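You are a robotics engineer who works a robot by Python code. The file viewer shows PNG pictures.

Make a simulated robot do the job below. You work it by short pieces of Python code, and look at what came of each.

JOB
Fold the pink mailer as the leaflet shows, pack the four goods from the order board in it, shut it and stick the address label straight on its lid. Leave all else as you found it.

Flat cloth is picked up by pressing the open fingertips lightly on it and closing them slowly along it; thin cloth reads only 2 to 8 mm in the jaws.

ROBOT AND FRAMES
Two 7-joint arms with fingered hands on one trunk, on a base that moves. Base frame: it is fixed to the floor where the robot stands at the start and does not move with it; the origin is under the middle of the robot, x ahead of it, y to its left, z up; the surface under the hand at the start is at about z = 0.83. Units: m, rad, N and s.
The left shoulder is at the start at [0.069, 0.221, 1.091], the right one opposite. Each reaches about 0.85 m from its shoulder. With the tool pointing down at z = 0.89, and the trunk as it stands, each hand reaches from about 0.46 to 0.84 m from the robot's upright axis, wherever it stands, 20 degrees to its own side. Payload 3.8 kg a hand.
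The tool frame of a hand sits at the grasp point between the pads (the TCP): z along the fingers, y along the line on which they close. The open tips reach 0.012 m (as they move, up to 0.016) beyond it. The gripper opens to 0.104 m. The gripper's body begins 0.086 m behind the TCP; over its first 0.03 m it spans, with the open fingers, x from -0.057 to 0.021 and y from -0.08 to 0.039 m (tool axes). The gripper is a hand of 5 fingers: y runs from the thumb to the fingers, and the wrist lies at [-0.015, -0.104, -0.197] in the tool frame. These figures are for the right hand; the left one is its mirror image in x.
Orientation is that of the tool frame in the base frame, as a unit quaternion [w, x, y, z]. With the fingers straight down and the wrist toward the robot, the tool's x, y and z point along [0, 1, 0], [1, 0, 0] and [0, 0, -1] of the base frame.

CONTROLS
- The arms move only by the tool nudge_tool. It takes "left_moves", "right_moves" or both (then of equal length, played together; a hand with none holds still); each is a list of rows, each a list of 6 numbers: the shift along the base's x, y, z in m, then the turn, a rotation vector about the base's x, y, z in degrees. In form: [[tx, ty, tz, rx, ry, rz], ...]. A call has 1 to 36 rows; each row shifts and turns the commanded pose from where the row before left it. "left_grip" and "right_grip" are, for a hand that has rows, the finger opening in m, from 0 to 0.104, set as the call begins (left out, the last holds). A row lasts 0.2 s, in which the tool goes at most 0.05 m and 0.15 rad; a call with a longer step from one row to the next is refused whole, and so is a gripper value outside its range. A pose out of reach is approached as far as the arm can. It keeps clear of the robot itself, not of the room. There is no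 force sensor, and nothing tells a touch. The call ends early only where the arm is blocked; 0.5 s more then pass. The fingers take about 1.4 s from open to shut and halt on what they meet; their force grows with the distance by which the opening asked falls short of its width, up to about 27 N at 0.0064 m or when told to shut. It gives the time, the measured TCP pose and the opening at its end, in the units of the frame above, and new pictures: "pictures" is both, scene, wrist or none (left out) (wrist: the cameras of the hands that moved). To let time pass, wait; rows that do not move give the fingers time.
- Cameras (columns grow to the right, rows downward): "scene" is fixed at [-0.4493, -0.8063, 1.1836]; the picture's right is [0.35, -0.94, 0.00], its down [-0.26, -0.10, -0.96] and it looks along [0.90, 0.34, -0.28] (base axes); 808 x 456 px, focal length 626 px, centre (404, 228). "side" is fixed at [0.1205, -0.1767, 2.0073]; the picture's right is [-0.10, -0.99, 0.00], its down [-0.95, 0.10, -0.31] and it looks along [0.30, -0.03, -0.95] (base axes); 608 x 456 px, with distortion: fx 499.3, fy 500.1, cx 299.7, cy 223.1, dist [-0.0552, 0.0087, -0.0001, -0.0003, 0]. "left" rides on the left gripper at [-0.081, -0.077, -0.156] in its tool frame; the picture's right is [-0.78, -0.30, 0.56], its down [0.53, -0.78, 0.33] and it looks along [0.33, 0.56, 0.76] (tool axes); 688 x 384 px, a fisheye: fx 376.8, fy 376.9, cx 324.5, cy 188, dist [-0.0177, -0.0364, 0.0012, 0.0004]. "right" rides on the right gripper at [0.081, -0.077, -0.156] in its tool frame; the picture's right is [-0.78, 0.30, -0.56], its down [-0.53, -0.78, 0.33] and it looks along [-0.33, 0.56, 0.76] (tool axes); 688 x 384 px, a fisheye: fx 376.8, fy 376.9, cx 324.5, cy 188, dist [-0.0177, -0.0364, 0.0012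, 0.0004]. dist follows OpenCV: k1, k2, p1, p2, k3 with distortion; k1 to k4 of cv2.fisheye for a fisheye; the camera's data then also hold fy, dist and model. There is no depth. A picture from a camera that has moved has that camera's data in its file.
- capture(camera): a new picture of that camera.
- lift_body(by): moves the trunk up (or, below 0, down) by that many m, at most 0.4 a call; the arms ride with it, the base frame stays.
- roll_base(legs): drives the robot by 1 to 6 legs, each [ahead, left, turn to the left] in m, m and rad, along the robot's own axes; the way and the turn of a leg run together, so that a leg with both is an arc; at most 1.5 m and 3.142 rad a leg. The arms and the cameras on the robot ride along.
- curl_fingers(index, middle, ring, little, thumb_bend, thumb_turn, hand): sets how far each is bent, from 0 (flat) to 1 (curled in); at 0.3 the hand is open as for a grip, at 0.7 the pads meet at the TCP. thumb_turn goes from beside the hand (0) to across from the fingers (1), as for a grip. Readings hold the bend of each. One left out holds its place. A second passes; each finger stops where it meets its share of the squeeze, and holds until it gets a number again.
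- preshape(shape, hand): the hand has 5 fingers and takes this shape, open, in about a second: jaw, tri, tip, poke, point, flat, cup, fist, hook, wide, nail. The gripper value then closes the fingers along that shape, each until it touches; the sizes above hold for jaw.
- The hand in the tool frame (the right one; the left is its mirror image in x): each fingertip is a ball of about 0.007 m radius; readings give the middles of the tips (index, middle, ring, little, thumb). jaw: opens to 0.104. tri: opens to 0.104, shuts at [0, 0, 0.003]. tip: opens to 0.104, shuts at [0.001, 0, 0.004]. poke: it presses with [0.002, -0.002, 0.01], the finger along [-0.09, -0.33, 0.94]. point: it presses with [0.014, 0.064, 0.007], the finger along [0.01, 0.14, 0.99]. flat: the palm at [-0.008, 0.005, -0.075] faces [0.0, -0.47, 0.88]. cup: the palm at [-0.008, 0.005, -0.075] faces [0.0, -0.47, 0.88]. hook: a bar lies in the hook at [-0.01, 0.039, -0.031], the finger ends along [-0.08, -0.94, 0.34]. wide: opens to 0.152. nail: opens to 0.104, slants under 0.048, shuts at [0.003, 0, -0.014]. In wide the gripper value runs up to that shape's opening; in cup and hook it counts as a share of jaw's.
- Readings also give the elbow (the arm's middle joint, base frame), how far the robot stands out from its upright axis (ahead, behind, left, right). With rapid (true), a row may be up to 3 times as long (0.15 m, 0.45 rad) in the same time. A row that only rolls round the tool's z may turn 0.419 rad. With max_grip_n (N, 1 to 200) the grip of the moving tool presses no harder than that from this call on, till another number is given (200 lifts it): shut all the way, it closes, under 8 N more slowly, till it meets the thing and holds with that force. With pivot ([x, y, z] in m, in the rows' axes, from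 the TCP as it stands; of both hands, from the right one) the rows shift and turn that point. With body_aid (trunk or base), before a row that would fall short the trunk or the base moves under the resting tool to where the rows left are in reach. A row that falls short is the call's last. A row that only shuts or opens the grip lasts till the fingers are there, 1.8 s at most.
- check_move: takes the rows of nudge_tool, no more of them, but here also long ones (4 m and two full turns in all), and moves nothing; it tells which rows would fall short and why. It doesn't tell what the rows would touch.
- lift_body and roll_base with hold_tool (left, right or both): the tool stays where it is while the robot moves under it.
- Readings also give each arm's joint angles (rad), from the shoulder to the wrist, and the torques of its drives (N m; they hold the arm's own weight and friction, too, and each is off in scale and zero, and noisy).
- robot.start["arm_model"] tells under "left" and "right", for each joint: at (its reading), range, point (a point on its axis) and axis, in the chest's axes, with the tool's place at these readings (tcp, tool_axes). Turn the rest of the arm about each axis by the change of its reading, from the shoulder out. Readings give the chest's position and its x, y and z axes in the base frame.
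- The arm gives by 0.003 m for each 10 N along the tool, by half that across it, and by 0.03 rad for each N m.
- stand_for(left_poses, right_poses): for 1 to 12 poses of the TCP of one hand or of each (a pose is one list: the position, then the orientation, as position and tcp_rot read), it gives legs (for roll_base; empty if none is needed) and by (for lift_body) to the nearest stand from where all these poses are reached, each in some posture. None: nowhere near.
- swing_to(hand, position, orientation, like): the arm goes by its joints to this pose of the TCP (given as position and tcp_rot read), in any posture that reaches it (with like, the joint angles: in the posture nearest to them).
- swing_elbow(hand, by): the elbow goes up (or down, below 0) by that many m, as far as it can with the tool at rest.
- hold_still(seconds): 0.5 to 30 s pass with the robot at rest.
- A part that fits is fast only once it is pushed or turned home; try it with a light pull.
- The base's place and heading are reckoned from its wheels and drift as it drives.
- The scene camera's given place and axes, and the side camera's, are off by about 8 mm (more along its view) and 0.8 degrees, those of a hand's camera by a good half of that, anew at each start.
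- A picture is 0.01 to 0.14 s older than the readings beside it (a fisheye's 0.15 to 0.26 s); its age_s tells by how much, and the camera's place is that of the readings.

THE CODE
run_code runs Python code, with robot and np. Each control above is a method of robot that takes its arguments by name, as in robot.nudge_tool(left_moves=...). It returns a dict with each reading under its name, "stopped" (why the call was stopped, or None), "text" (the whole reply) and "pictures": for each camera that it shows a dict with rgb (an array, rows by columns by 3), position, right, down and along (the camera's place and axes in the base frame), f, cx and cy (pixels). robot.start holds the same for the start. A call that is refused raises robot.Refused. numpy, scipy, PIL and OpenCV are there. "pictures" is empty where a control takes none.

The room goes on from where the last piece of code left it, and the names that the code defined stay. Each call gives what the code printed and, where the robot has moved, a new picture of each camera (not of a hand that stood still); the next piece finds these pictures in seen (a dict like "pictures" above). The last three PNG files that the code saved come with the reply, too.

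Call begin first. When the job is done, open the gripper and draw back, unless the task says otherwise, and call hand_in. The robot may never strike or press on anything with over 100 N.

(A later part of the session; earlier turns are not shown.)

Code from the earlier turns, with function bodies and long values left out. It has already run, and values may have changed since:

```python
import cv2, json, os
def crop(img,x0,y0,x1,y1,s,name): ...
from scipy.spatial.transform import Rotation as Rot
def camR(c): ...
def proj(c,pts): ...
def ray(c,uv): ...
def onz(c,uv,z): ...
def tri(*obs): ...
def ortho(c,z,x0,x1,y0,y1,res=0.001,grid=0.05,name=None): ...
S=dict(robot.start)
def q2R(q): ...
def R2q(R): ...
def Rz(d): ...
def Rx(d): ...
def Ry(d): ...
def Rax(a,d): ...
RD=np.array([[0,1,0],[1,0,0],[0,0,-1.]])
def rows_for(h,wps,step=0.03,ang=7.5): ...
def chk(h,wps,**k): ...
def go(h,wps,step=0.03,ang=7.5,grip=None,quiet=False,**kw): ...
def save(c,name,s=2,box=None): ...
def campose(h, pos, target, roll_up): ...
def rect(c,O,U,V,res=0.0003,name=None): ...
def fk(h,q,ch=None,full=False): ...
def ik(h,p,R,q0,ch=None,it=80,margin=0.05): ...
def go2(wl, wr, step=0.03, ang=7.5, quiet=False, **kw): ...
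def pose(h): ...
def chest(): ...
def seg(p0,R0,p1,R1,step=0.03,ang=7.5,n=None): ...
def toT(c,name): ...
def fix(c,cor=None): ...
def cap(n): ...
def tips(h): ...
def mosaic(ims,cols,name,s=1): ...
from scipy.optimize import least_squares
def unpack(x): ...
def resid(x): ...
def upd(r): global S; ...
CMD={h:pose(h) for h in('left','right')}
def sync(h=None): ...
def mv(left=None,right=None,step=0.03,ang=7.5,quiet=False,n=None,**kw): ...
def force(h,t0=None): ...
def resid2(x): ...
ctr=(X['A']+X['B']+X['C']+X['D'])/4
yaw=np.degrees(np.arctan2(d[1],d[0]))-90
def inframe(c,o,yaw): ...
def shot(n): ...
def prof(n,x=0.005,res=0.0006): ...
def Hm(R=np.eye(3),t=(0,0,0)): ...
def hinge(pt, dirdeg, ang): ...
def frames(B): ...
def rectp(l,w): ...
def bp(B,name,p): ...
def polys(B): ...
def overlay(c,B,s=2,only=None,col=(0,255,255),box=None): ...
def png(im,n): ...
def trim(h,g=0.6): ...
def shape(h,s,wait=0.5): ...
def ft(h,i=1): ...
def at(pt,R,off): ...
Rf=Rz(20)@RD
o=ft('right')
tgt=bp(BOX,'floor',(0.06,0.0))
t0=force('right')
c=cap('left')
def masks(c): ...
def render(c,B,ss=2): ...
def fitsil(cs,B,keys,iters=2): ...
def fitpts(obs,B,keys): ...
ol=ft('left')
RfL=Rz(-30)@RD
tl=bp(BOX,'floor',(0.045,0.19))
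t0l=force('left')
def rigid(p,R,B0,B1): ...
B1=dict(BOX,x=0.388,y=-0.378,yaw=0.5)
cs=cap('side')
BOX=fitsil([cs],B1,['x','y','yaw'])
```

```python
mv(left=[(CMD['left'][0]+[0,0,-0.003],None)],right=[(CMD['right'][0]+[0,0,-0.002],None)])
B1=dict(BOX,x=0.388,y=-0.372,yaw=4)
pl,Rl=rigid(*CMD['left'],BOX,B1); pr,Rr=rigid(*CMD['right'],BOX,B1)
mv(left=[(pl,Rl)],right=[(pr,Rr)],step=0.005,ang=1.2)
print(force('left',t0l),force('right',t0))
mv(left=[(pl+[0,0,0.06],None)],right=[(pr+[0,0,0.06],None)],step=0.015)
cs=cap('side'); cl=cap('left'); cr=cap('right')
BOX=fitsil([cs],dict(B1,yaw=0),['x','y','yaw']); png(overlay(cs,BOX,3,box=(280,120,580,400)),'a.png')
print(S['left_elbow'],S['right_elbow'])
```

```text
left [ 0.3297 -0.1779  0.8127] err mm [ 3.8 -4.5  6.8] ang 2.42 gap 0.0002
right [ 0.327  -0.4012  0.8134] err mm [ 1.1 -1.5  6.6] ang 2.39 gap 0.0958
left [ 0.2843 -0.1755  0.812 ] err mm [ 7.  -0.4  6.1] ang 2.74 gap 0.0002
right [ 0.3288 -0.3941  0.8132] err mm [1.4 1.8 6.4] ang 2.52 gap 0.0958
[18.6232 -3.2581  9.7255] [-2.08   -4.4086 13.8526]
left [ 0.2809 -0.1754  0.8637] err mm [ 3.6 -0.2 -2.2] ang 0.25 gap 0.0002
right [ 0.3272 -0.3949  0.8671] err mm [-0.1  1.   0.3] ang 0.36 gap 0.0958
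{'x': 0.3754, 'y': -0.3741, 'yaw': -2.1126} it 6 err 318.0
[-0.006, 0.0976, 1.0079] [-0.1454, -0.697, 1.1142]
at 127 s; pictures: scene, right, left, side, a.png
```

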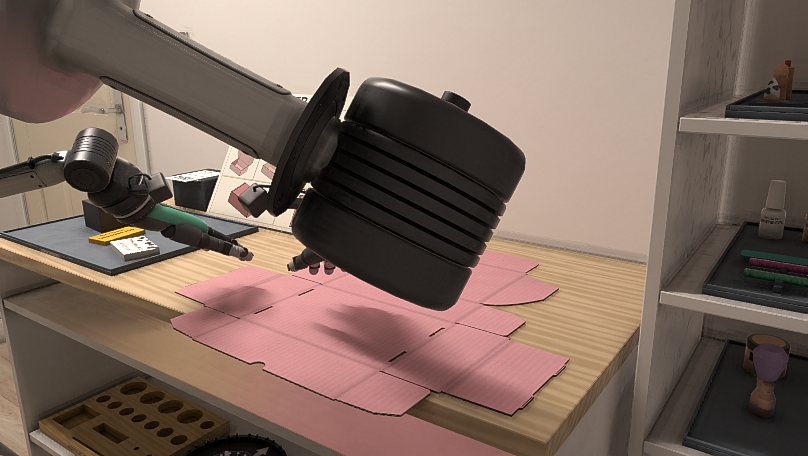

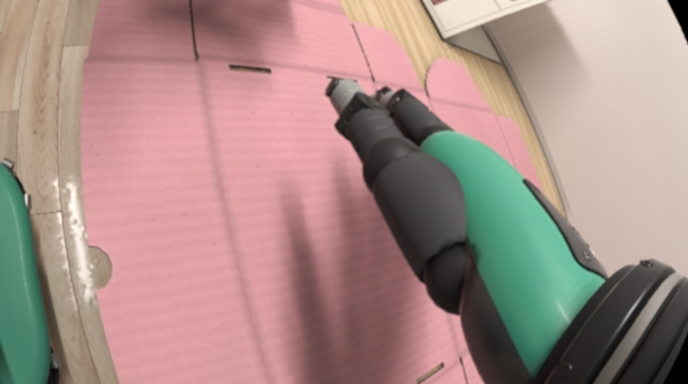

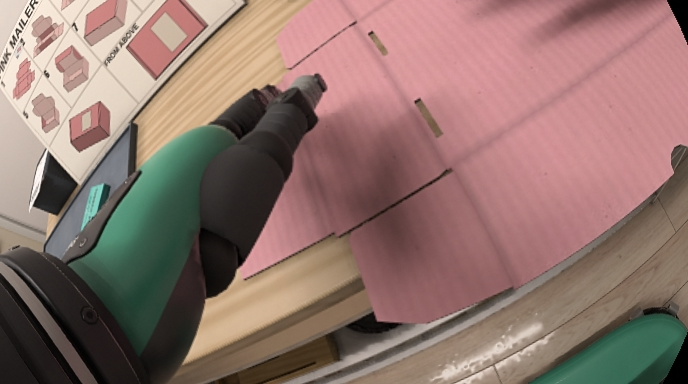

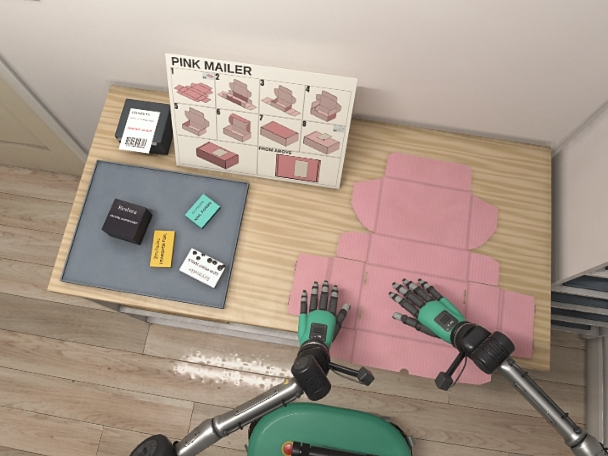

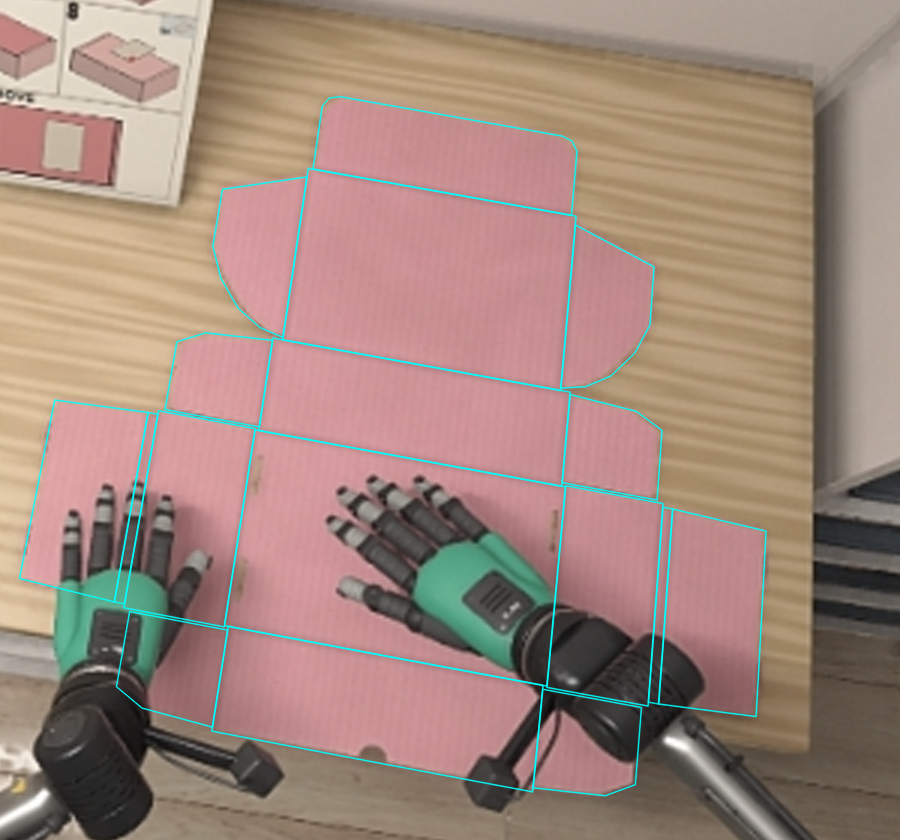

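```python
trim('left');trim('right')
shape('right','jaw',0)
Rh=Rz(80)@RD; ph=bp(BOX,'floor',(0.025,-0.05))
mv(right=[([ph[0],ph[1],0.90],Rh),([ph[0],ph[1],0.858],Rh)],right_grip=0.06); trim('right')
t0=force('right')
mv(right=[([ph[0],ph[1],0.8395],Rh)],step=0.008); print(force('right',t0))
def tipat(B,name,ang,r,y,off=0.0085):
    b=dict(B); b[name]=ang; return bp(b,name,(r,y,-off))
RL=Rz(-35)@Ry(-20)@RD; ol=ft('left'); print(ol)
p0=tipat(BOX,'front',0,0.06,-0.02); print(p0)
path=[at([0.17,p0[1]+0.04,0.90],RL,ol),at([0.18,p0[1]+0.02,0.805],RL,ol),at([p0[0],p0[1],0.805],RL,ol)]
def chk(h,wps):
    p,R=CMD[h]; rows=[]
    for p1,R1 in wps:
        R1=R if R1 is None else R1; rows+=seg(p,R,np.array(p1),R1,0.2,40); p,R=np.array(p1),R1
    r=robot.check_move(**{h+'_moves':rows}); t=[l for l in r['text'].split('\n') if 'fingertips at' not in l]; print(t); return 'every row' in r['text']
chk('left',path+[at(tipat(BOX,'front',a,0.06,-0.02),RL,ol) for a in(30,60,90,120)])
```

```text
right [ 0.3984 -0.4262  0.8569] err mm [-0.2 -1.2 -1.1] ang 0.1 gap 0.0594
right [ 0.3986 -0.4261  0.8458] err mm [ 0.  -1.1  6.3] ang 0.43 gap 0.0586
[-4.7623 -2.0921  9.4008]
[ 0.0108  0.1058 -0.0205]
[ 0.2372 -0.349   0.823 ]
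["left hand would fall short: row 3 (row 3: the arm would meet the robot's body; short by 0.015 m and 0.0 rad; another posture of the arm reaches the last pose; with body_aid the robot looks for a place from which the rows are in reach)"]
at 131 s; pictures: scene, right, side
```

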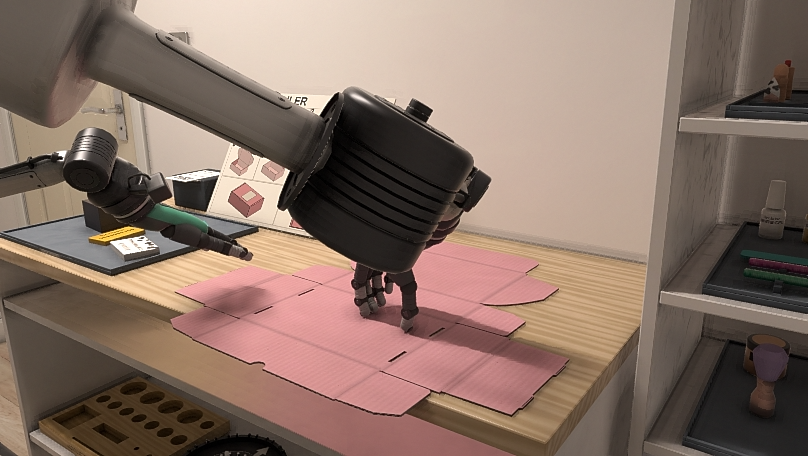

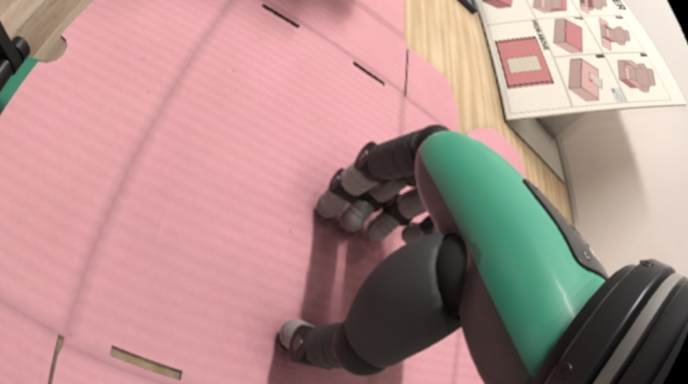

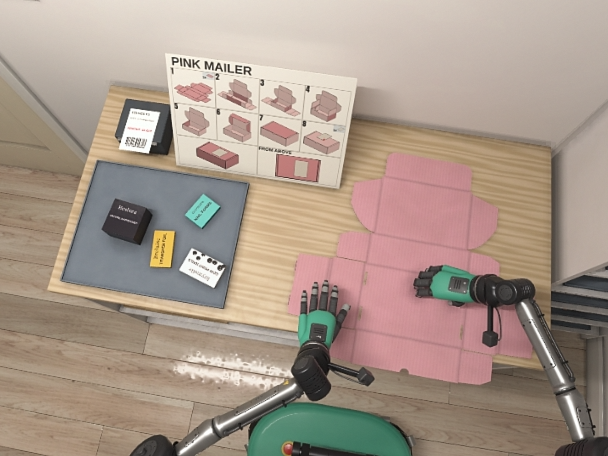

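```python
for yw,pt,yy in((-40,-15,-0.03),(-45,-15,-0.02),(-45,-10,-0.02)):
    RL=Rz(yw)@Ry(pt)@RD; p0=tipat(BOX,'front',0,0.066,yy)
    path=[at([0.185,p0[1],0.89],RL,ol),at([0.185,p0[1],0.80],RL,ol),at([p0[0],p0[1],0.80],RL,ol)]
    print(yw,pt,(path[-1][0]+np.array(S['left_fingertips'])@RL.T).round(3).tolist())
    chk('left',path+[at(tipat(BOX,'front',a,0.06,yy),RL,ol) for a in(30,60,90,120)])
```

```text
-40 -15 [[0.208, -0.35, 0.801], [0.232, -0.339, 0.8], [0.239, -0.317, 0.801], [0.233, -0.284, 0.804], [0.157, -0.345, 0.813]]
['every row is in reach']
-45 -15 [[0.207, -0.357, 0.801], [0.231, -0.349, 0.8], [0.241, -0.328, 0.801], [0.237, -0.294, 0.804], [0.156, -0.348, 0.813]]
['every row is in reach']
-45 -10 [[0.207, -0.358, 0.802], [0.231, -0.349, 0.8], [0.241, -0.328, 0.802], [0.238, -0.295, 0.807], [0.157, -0.349, 0.817]]
['every row is in reach']
at 131 s; pictures: scene, side
```

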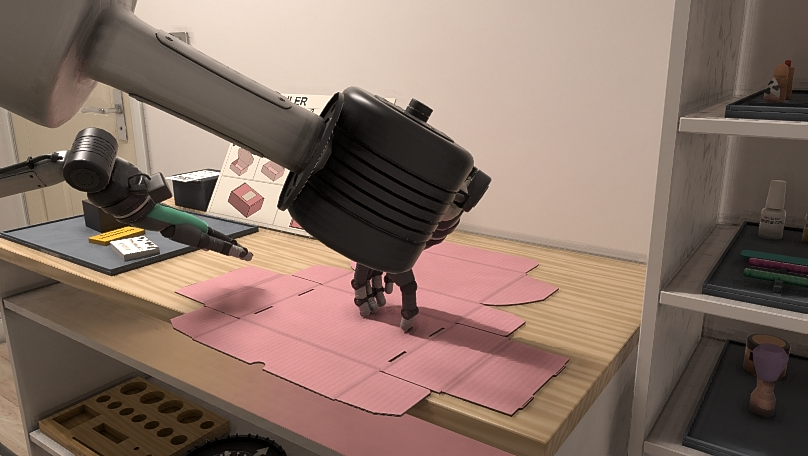

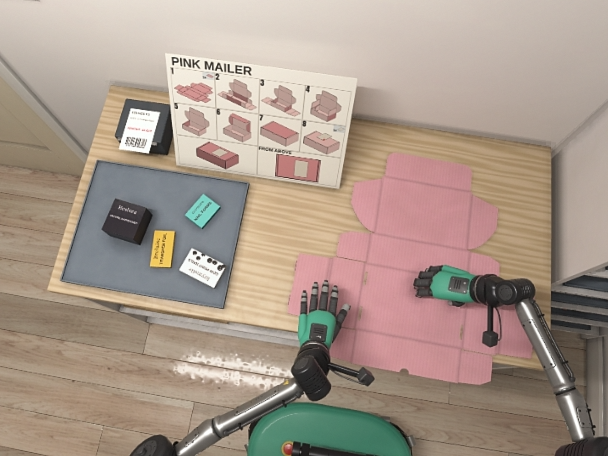

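```python
RL=Rz(-40)@Ry(-15)@RD; oR=ft('left',2); yy=-0.05
p0=tipat(BOX,'front',0,0.058,yy)
mv(left=[at([0.192,p0[1],0.90],RL,oR),at([0.192,p0[1],0.80],RL,oR)]); trim('left')
mv(left=[at([p0[0],p0[1],0.80],RL,oR)],step=0.015)
mv(left=[at(tipat(BOX,'front',a,0.058,yy),RL,oR) for a in(0,10,20,30,45)],step=0.008)
cc=cap('scene'); png(overlay(cc,dict(BOX,front=45),3,box=(150,220,500,440)),'a.png')
```

```text
left [ 0.1024 -0.2872  0.7535] err mm [-0.7 -0.4  1.8] ang 0.19 gap 0.0002
left [ 0.1538 -0.2872  0.7493] err mm [ 2.3 -0.3 -2.4] ang 0.24 gap 0.0002
left [ 0.1609 -0.286   0.8178] err mm [-1.5  1.2 -0.4] ang 0.29 gap 0.0002
at 138 s; pictures: scene, right, left, side, a.png
```

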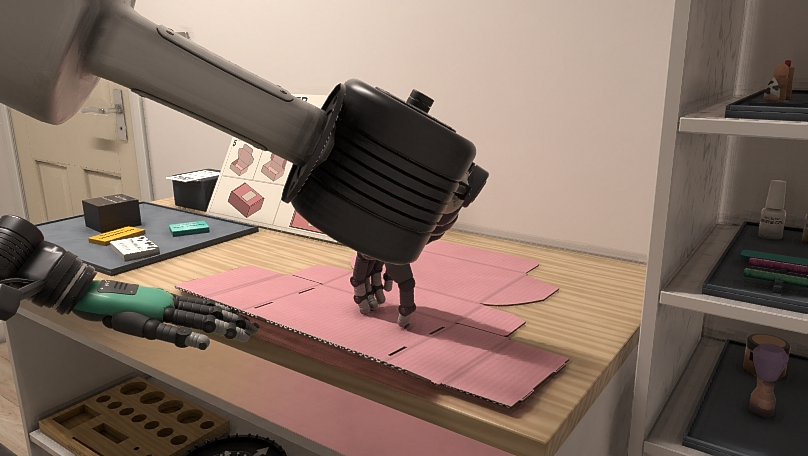

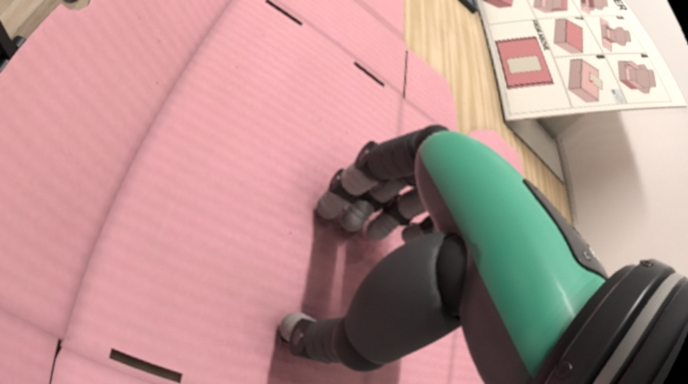

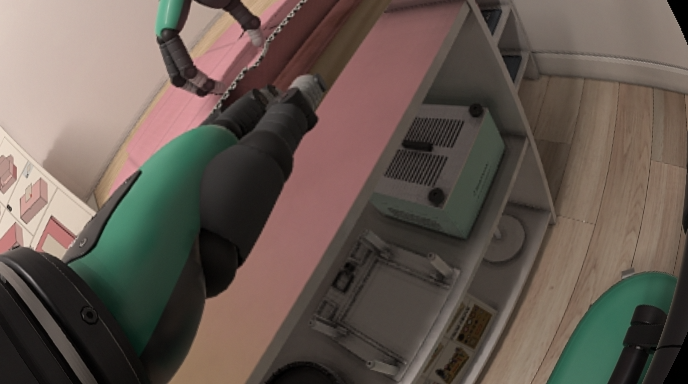

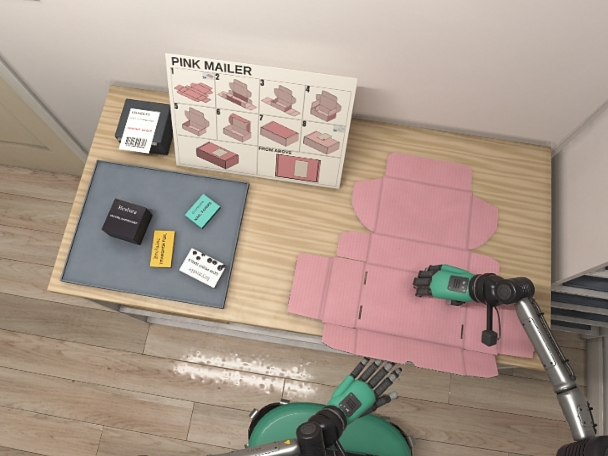

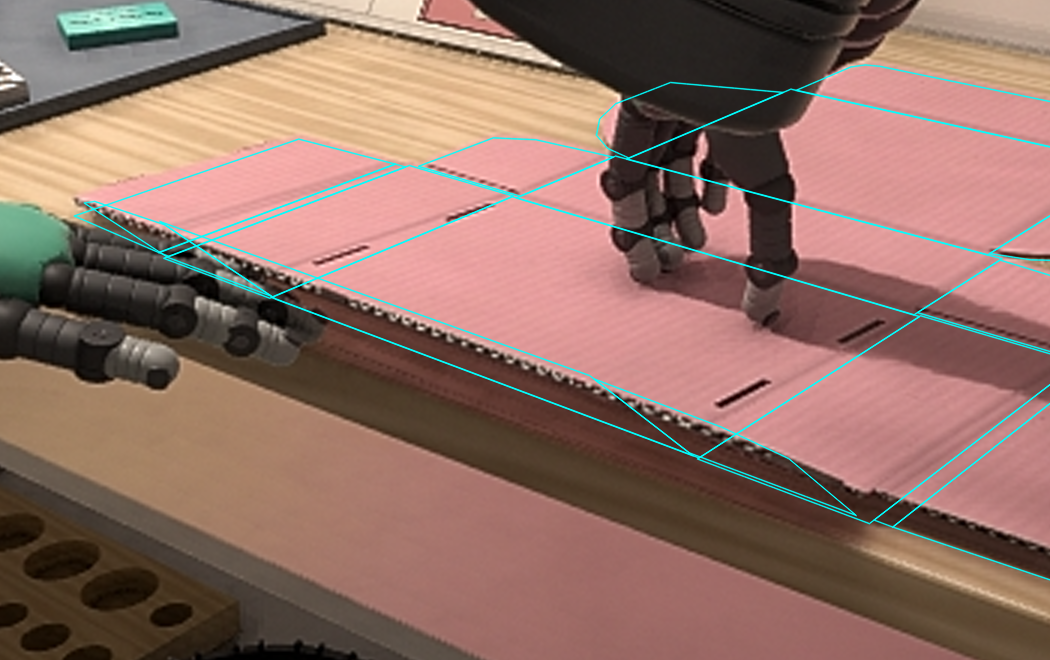

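```python
print(pose('right')[0]-CMD['right'][0],force('right',t0),tips('right'))
print(tips('left'))
cr=cap('right'); cs=cap('side')
save(cc,'a.png',4,box=(330,290,600,430))
```

```text
[0.0013 0.0009 0.0087] [-3.5981  0.6016 14.397 ] [[ 0.4    -0.3886  0.844 ]
 [ 0.4167 -0.3893  0.8439]
 [ 0.4329 -0.3914  0.8482]
 [ 0.4485 -0.393   0.8615]
 [ 0.3945 -0.4579  0.8453]]
[[ 0.2199 -0.3518  0.865 ]
 [ 0.2422 -0.3403  0.8645]
 [ 0.2486 -0.3176  0.8646]
 [ 0.2438 -0.2848  0.8699]
 [ 0.1673 -0.346   0.8775]]
at 138 s; pictures: a.png
```

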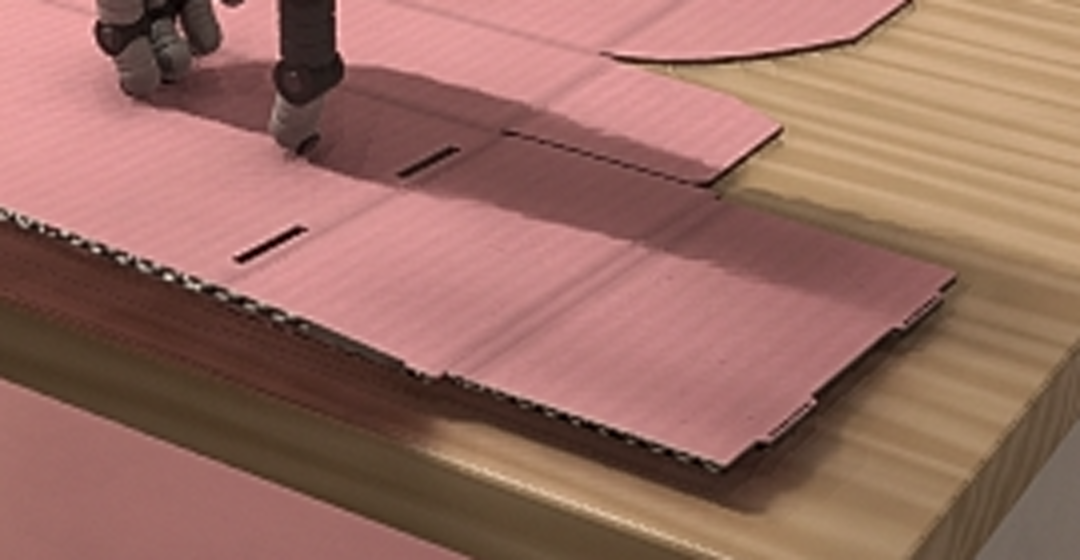

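```python
mv(left=[at(tipat(BOX,'front',a,0.058,yy),RL,oR) for a in(60,75,90,105)],step=0.008)
print(force('right',t0))
cc1=cap('scene'); cs1=cap('side')
mv(left=[at(tipat(BOX,'front',a,0.058,yy),RL,oR) for a in(90,75,60,45)],step=0.008)
mv(left=[(CMD['left'][0]+[-0.03,0,0],None)])
cc=cap('scene'); cs=cap('side')
b=fitsil([cs,cc],dict(BOX,front=70),['front'])
mosaic([overlay(cc1,dict(BOX,front=105),2,box=(150,200,600,440)),overlay(cc,b,2,box=(150,200,600,440))],1,'a.png')
```

```text
left [ 0.2146 -0.2876  0.8402] err mm [-1.6  1.7 -1.2] ang 0.29 gap 0.0002
[-0.9042 -0.4074  8.6639]
left [ 0.1633 -0.286   0.8183] err mm [0.9 1.2 0.1] ang 0.28 gap 0.0002
left [ 0.1305 -0.2863  0.8176] err mm [-1.9  1.  -0.6] ang 0.23 gap 0.0002
{'front': 69.9774} it 0 err 16762.0
at 142 s; pictures: scene, right, left, side, a.png
```

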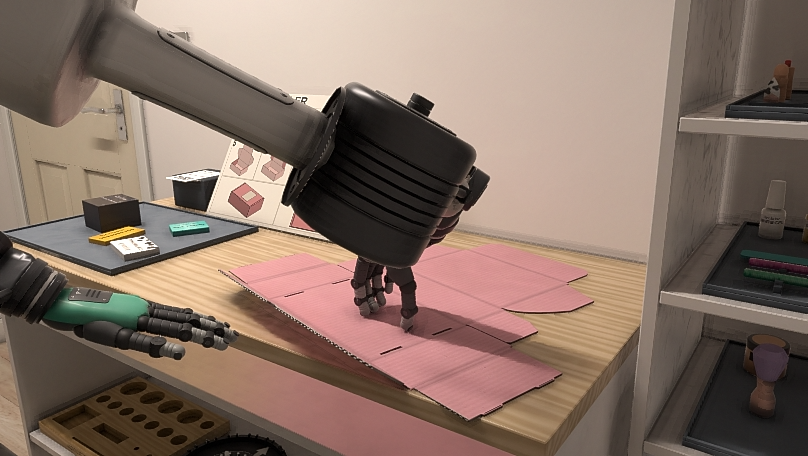

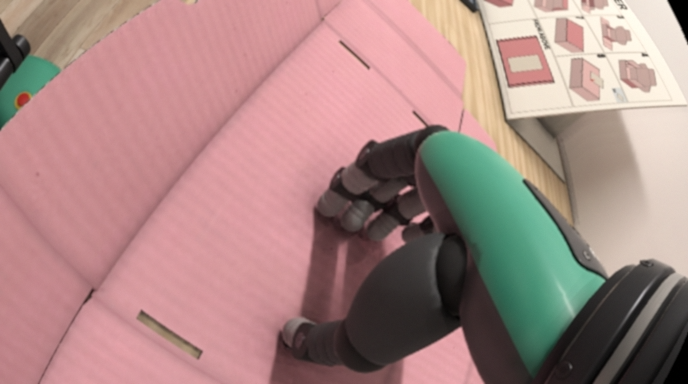

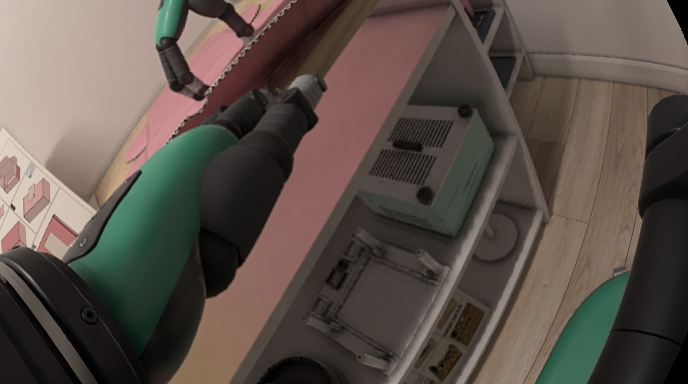

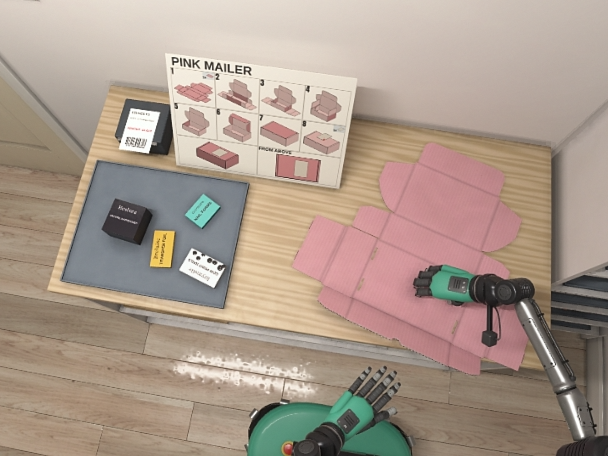

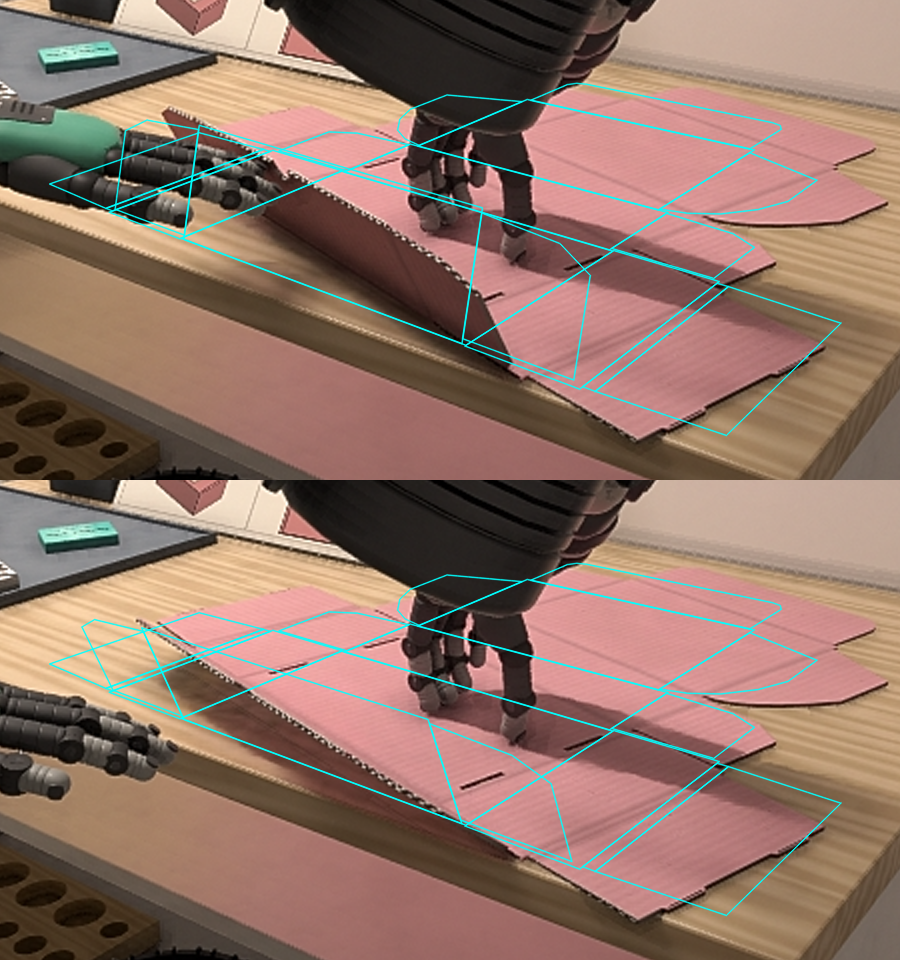

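```python
b=fitsil([cs],dict(BOX,front=50,x=0.39,y=-0.38,yaw=-16),['x','y','yaw','front'])
b1=fitsil([cs1],dict(b,front=75),['x','y','yaw','front'])
mosaic([overlay(cc1,b1,2,box=(150,200,600,440)),overlay(cc,b,2,box=(150,200,600,440))],1,'a.png')
mosaic([overlay(cs1,b1,3,box=(280,200,540,400)),overlay(cs,b,3,box=(280,200,540,400))],2,'b.png')
```

```text
{'x': 0.4112, 'y': -0.3735, 'yaw': -16.555, 'front': 42.1772} it 12 err 282.1
{'x': 0.4113, 'y': -0.3736, 'yaw': -16.5247, 'front': 67.9628} it 24 err 231.7
at 142 s; pictures: a.png, b.png
```

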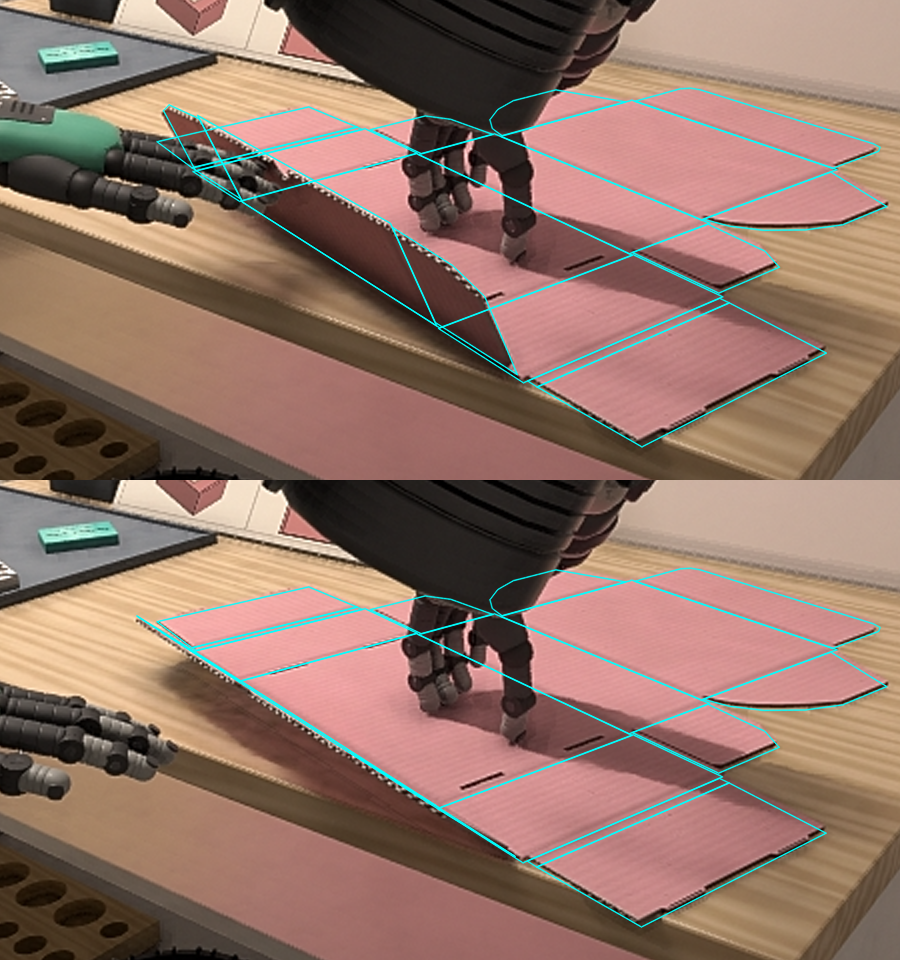

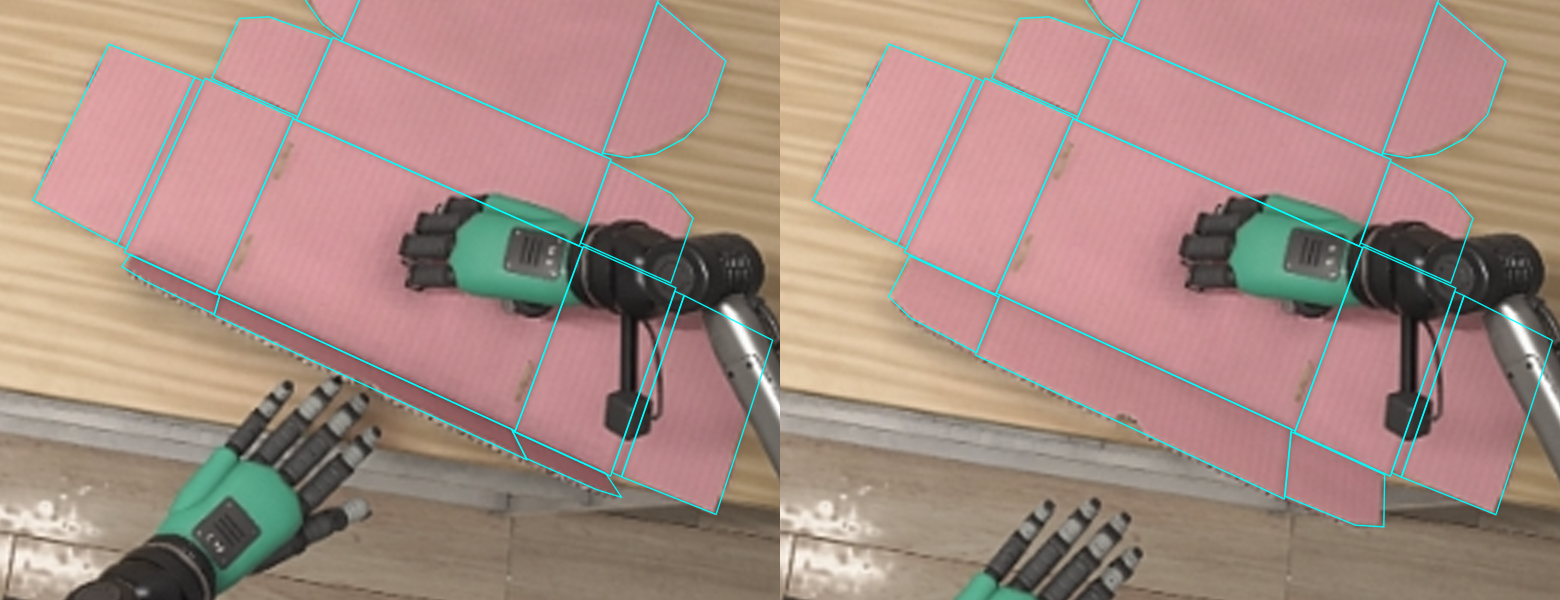

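```python
BOX=b
def hold(h,xb,yb,yawrel,depth=0.010,grip=0.10,zup=0.93,pre=True):
    R=Rz(BOX['yaw']+yawrel)@RD; p=bp(BOX,'floor',(xb,yb))
    mv(**{h:[([p[0],p[1],zup],R),([p[0],p[1],0.858],R)],h+'_grip':grip},quiet=True); trim(h)
    t=force(h); mv(**{h:[([p[0],p[1],0.8445-depth],R)]},step=0.008); print('hold force',force(h,t).round(1)); return t
def up(h,dz,**k): mv(**{h:[(CMD[h][0]+[0,0,dz],None)]},quiet=True,**k)
up('right',0.03)
t0=hold('right',0.012,0.0,88,zup=0.87)
RL=Rz(-50)@Ry(-15)@RD; yy=-0.005
mv(left=[at(tipat(BOX,'front',20,0.066,yy)+[-0.03,0,0.005],RL,oR),at(tipat(BOX,'front',28,0.062,yy),RL,oR)],step=0.015)
mv(left=[at(tipat(BOX,'front',a,0.060,yy),RL,oR) for a in(45,60,75,90,105,122)],step=0.008)
print(force('right',t0))
cc1=cap('scene'); cs1=cap('side')
mv(left=[at(tipat(BOX,'front',a,0.060,yy),RL,oR) for a in(105,90,75,60)],step=0.012)
cc=cap('scene'); cs=cap('side')
b=fitsil([cs],dict(BOX,front=88),['x','y','yaw'])
mosaic([overlay(cc1,dict(b,front=120),2,box=(150,200,600,440)),overlay(cc,b,2,box=(150,200,600,440))],1,'a.png')
```

```text
right [ 0.4241 -0.3746  0.842 ] err mm [1.4 2.3 7.5] ang 1.28 gap 0.0961
hold force [-4.6 -0.7 14.5]
left [ 0.1985 -0.2814  0.8055] err mm [-0.2  0.9  0.7] ang 0.48 gap 0.0002
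left [ 0.2769 -0.3068  0.8374] err mm [-1.7 -0.7 -1.2] ang 0.5 gap 0.0002
[-2.1734 -1.4611 14.3828]
left [ 0.2185 -0.2877  0.8305] err mm [-0.7  0.7 -0.4] ang 0.44 gap 0.0002
{'x': 0.4121, 'y': -0.3744, 'yaw': -16.1955} it 5 err 264.6
at 154 s; pictures: scene, right, left, side, a.png
```

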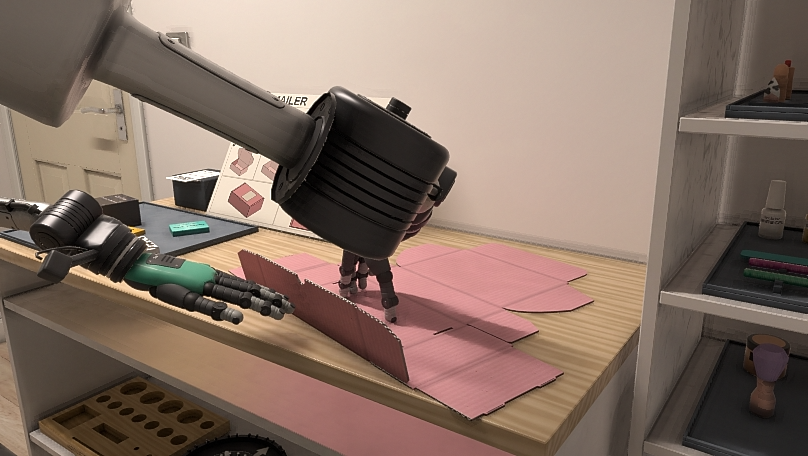

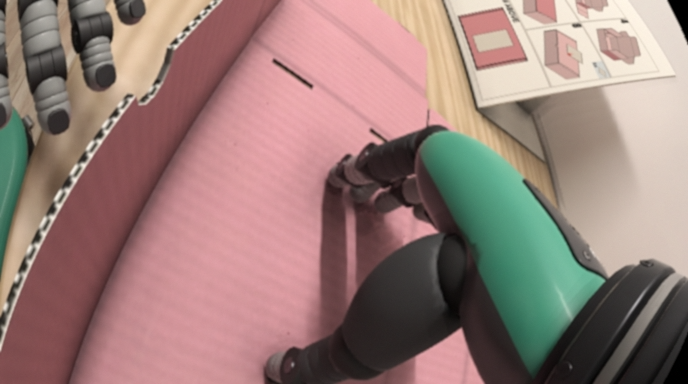

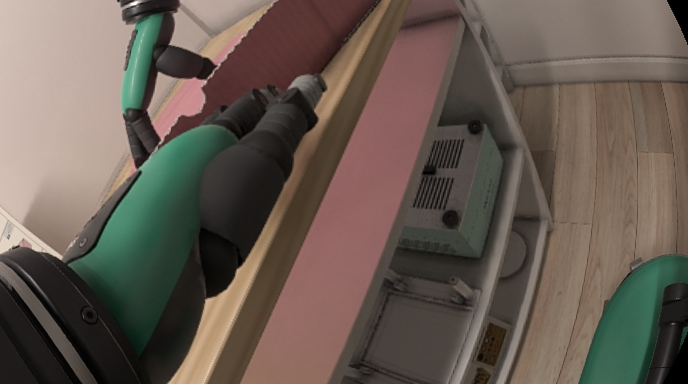

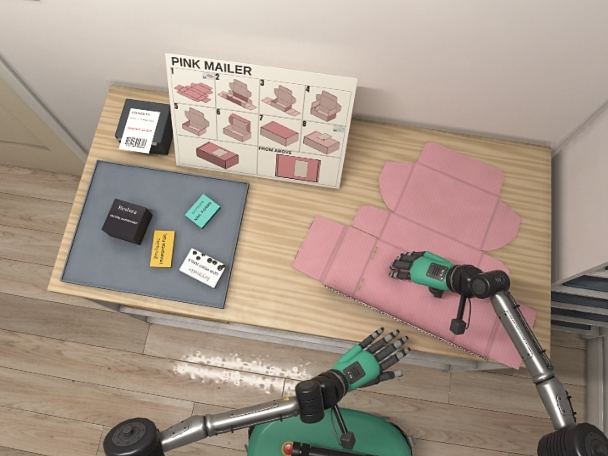

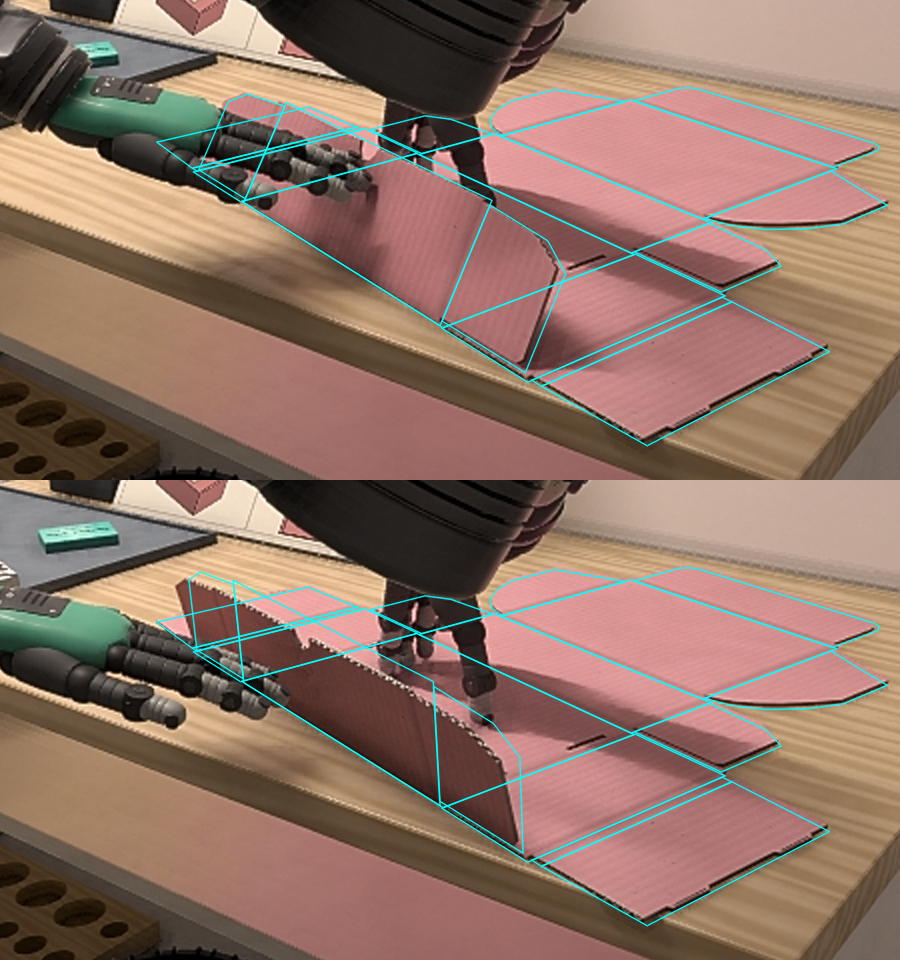

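```python
BOX=b
bb=fitpts([(cc,'eFR',(0.077,-0.061),(400.5,341)),(cc,'eFL',(0.077,0.061),(238,253))],BOX,['front'])
mv(left=[at(tipat(BOX,'front',a,0.060,yy),RL,oR) for a in(75,90,105,120,134)],step=0.008)
cc1=cap('scene'); cs1=cap('side')
mv(left=[at(tipat(BOX,'front',a,0.060,yy),RL,oR) for a in(120,105,90,75,65)],step=0.012)
cc=cap('scene'); upd(robot.hold_still(seconds=8)); cc2=cap('scene')
mosaic([overlay(cc1,dict(b,front=129),3,box=(220,230,470,400)),overlay(cc,dict(b,front=90),3,box=(220,230,470,400)),overlay(cc2,dict(b,front=90),3,box=(220,230,470,400))],2,'a.png')
```

```text
{'front': 77.5673} res [ 0.9  1.3 -0.7 -1.2]
left [ 0.2882 -0.3108  0.8332] err mm [-1.7 -0.6  1. ] ang 0.56 gap 0.0002
left [ 0.2222 -0.2912  0.8317] err mm [-1.8 -0.  -2.3] ang 0.39 gap 0.0002
at 169 s; pictures: scene, left, side, a.png
```

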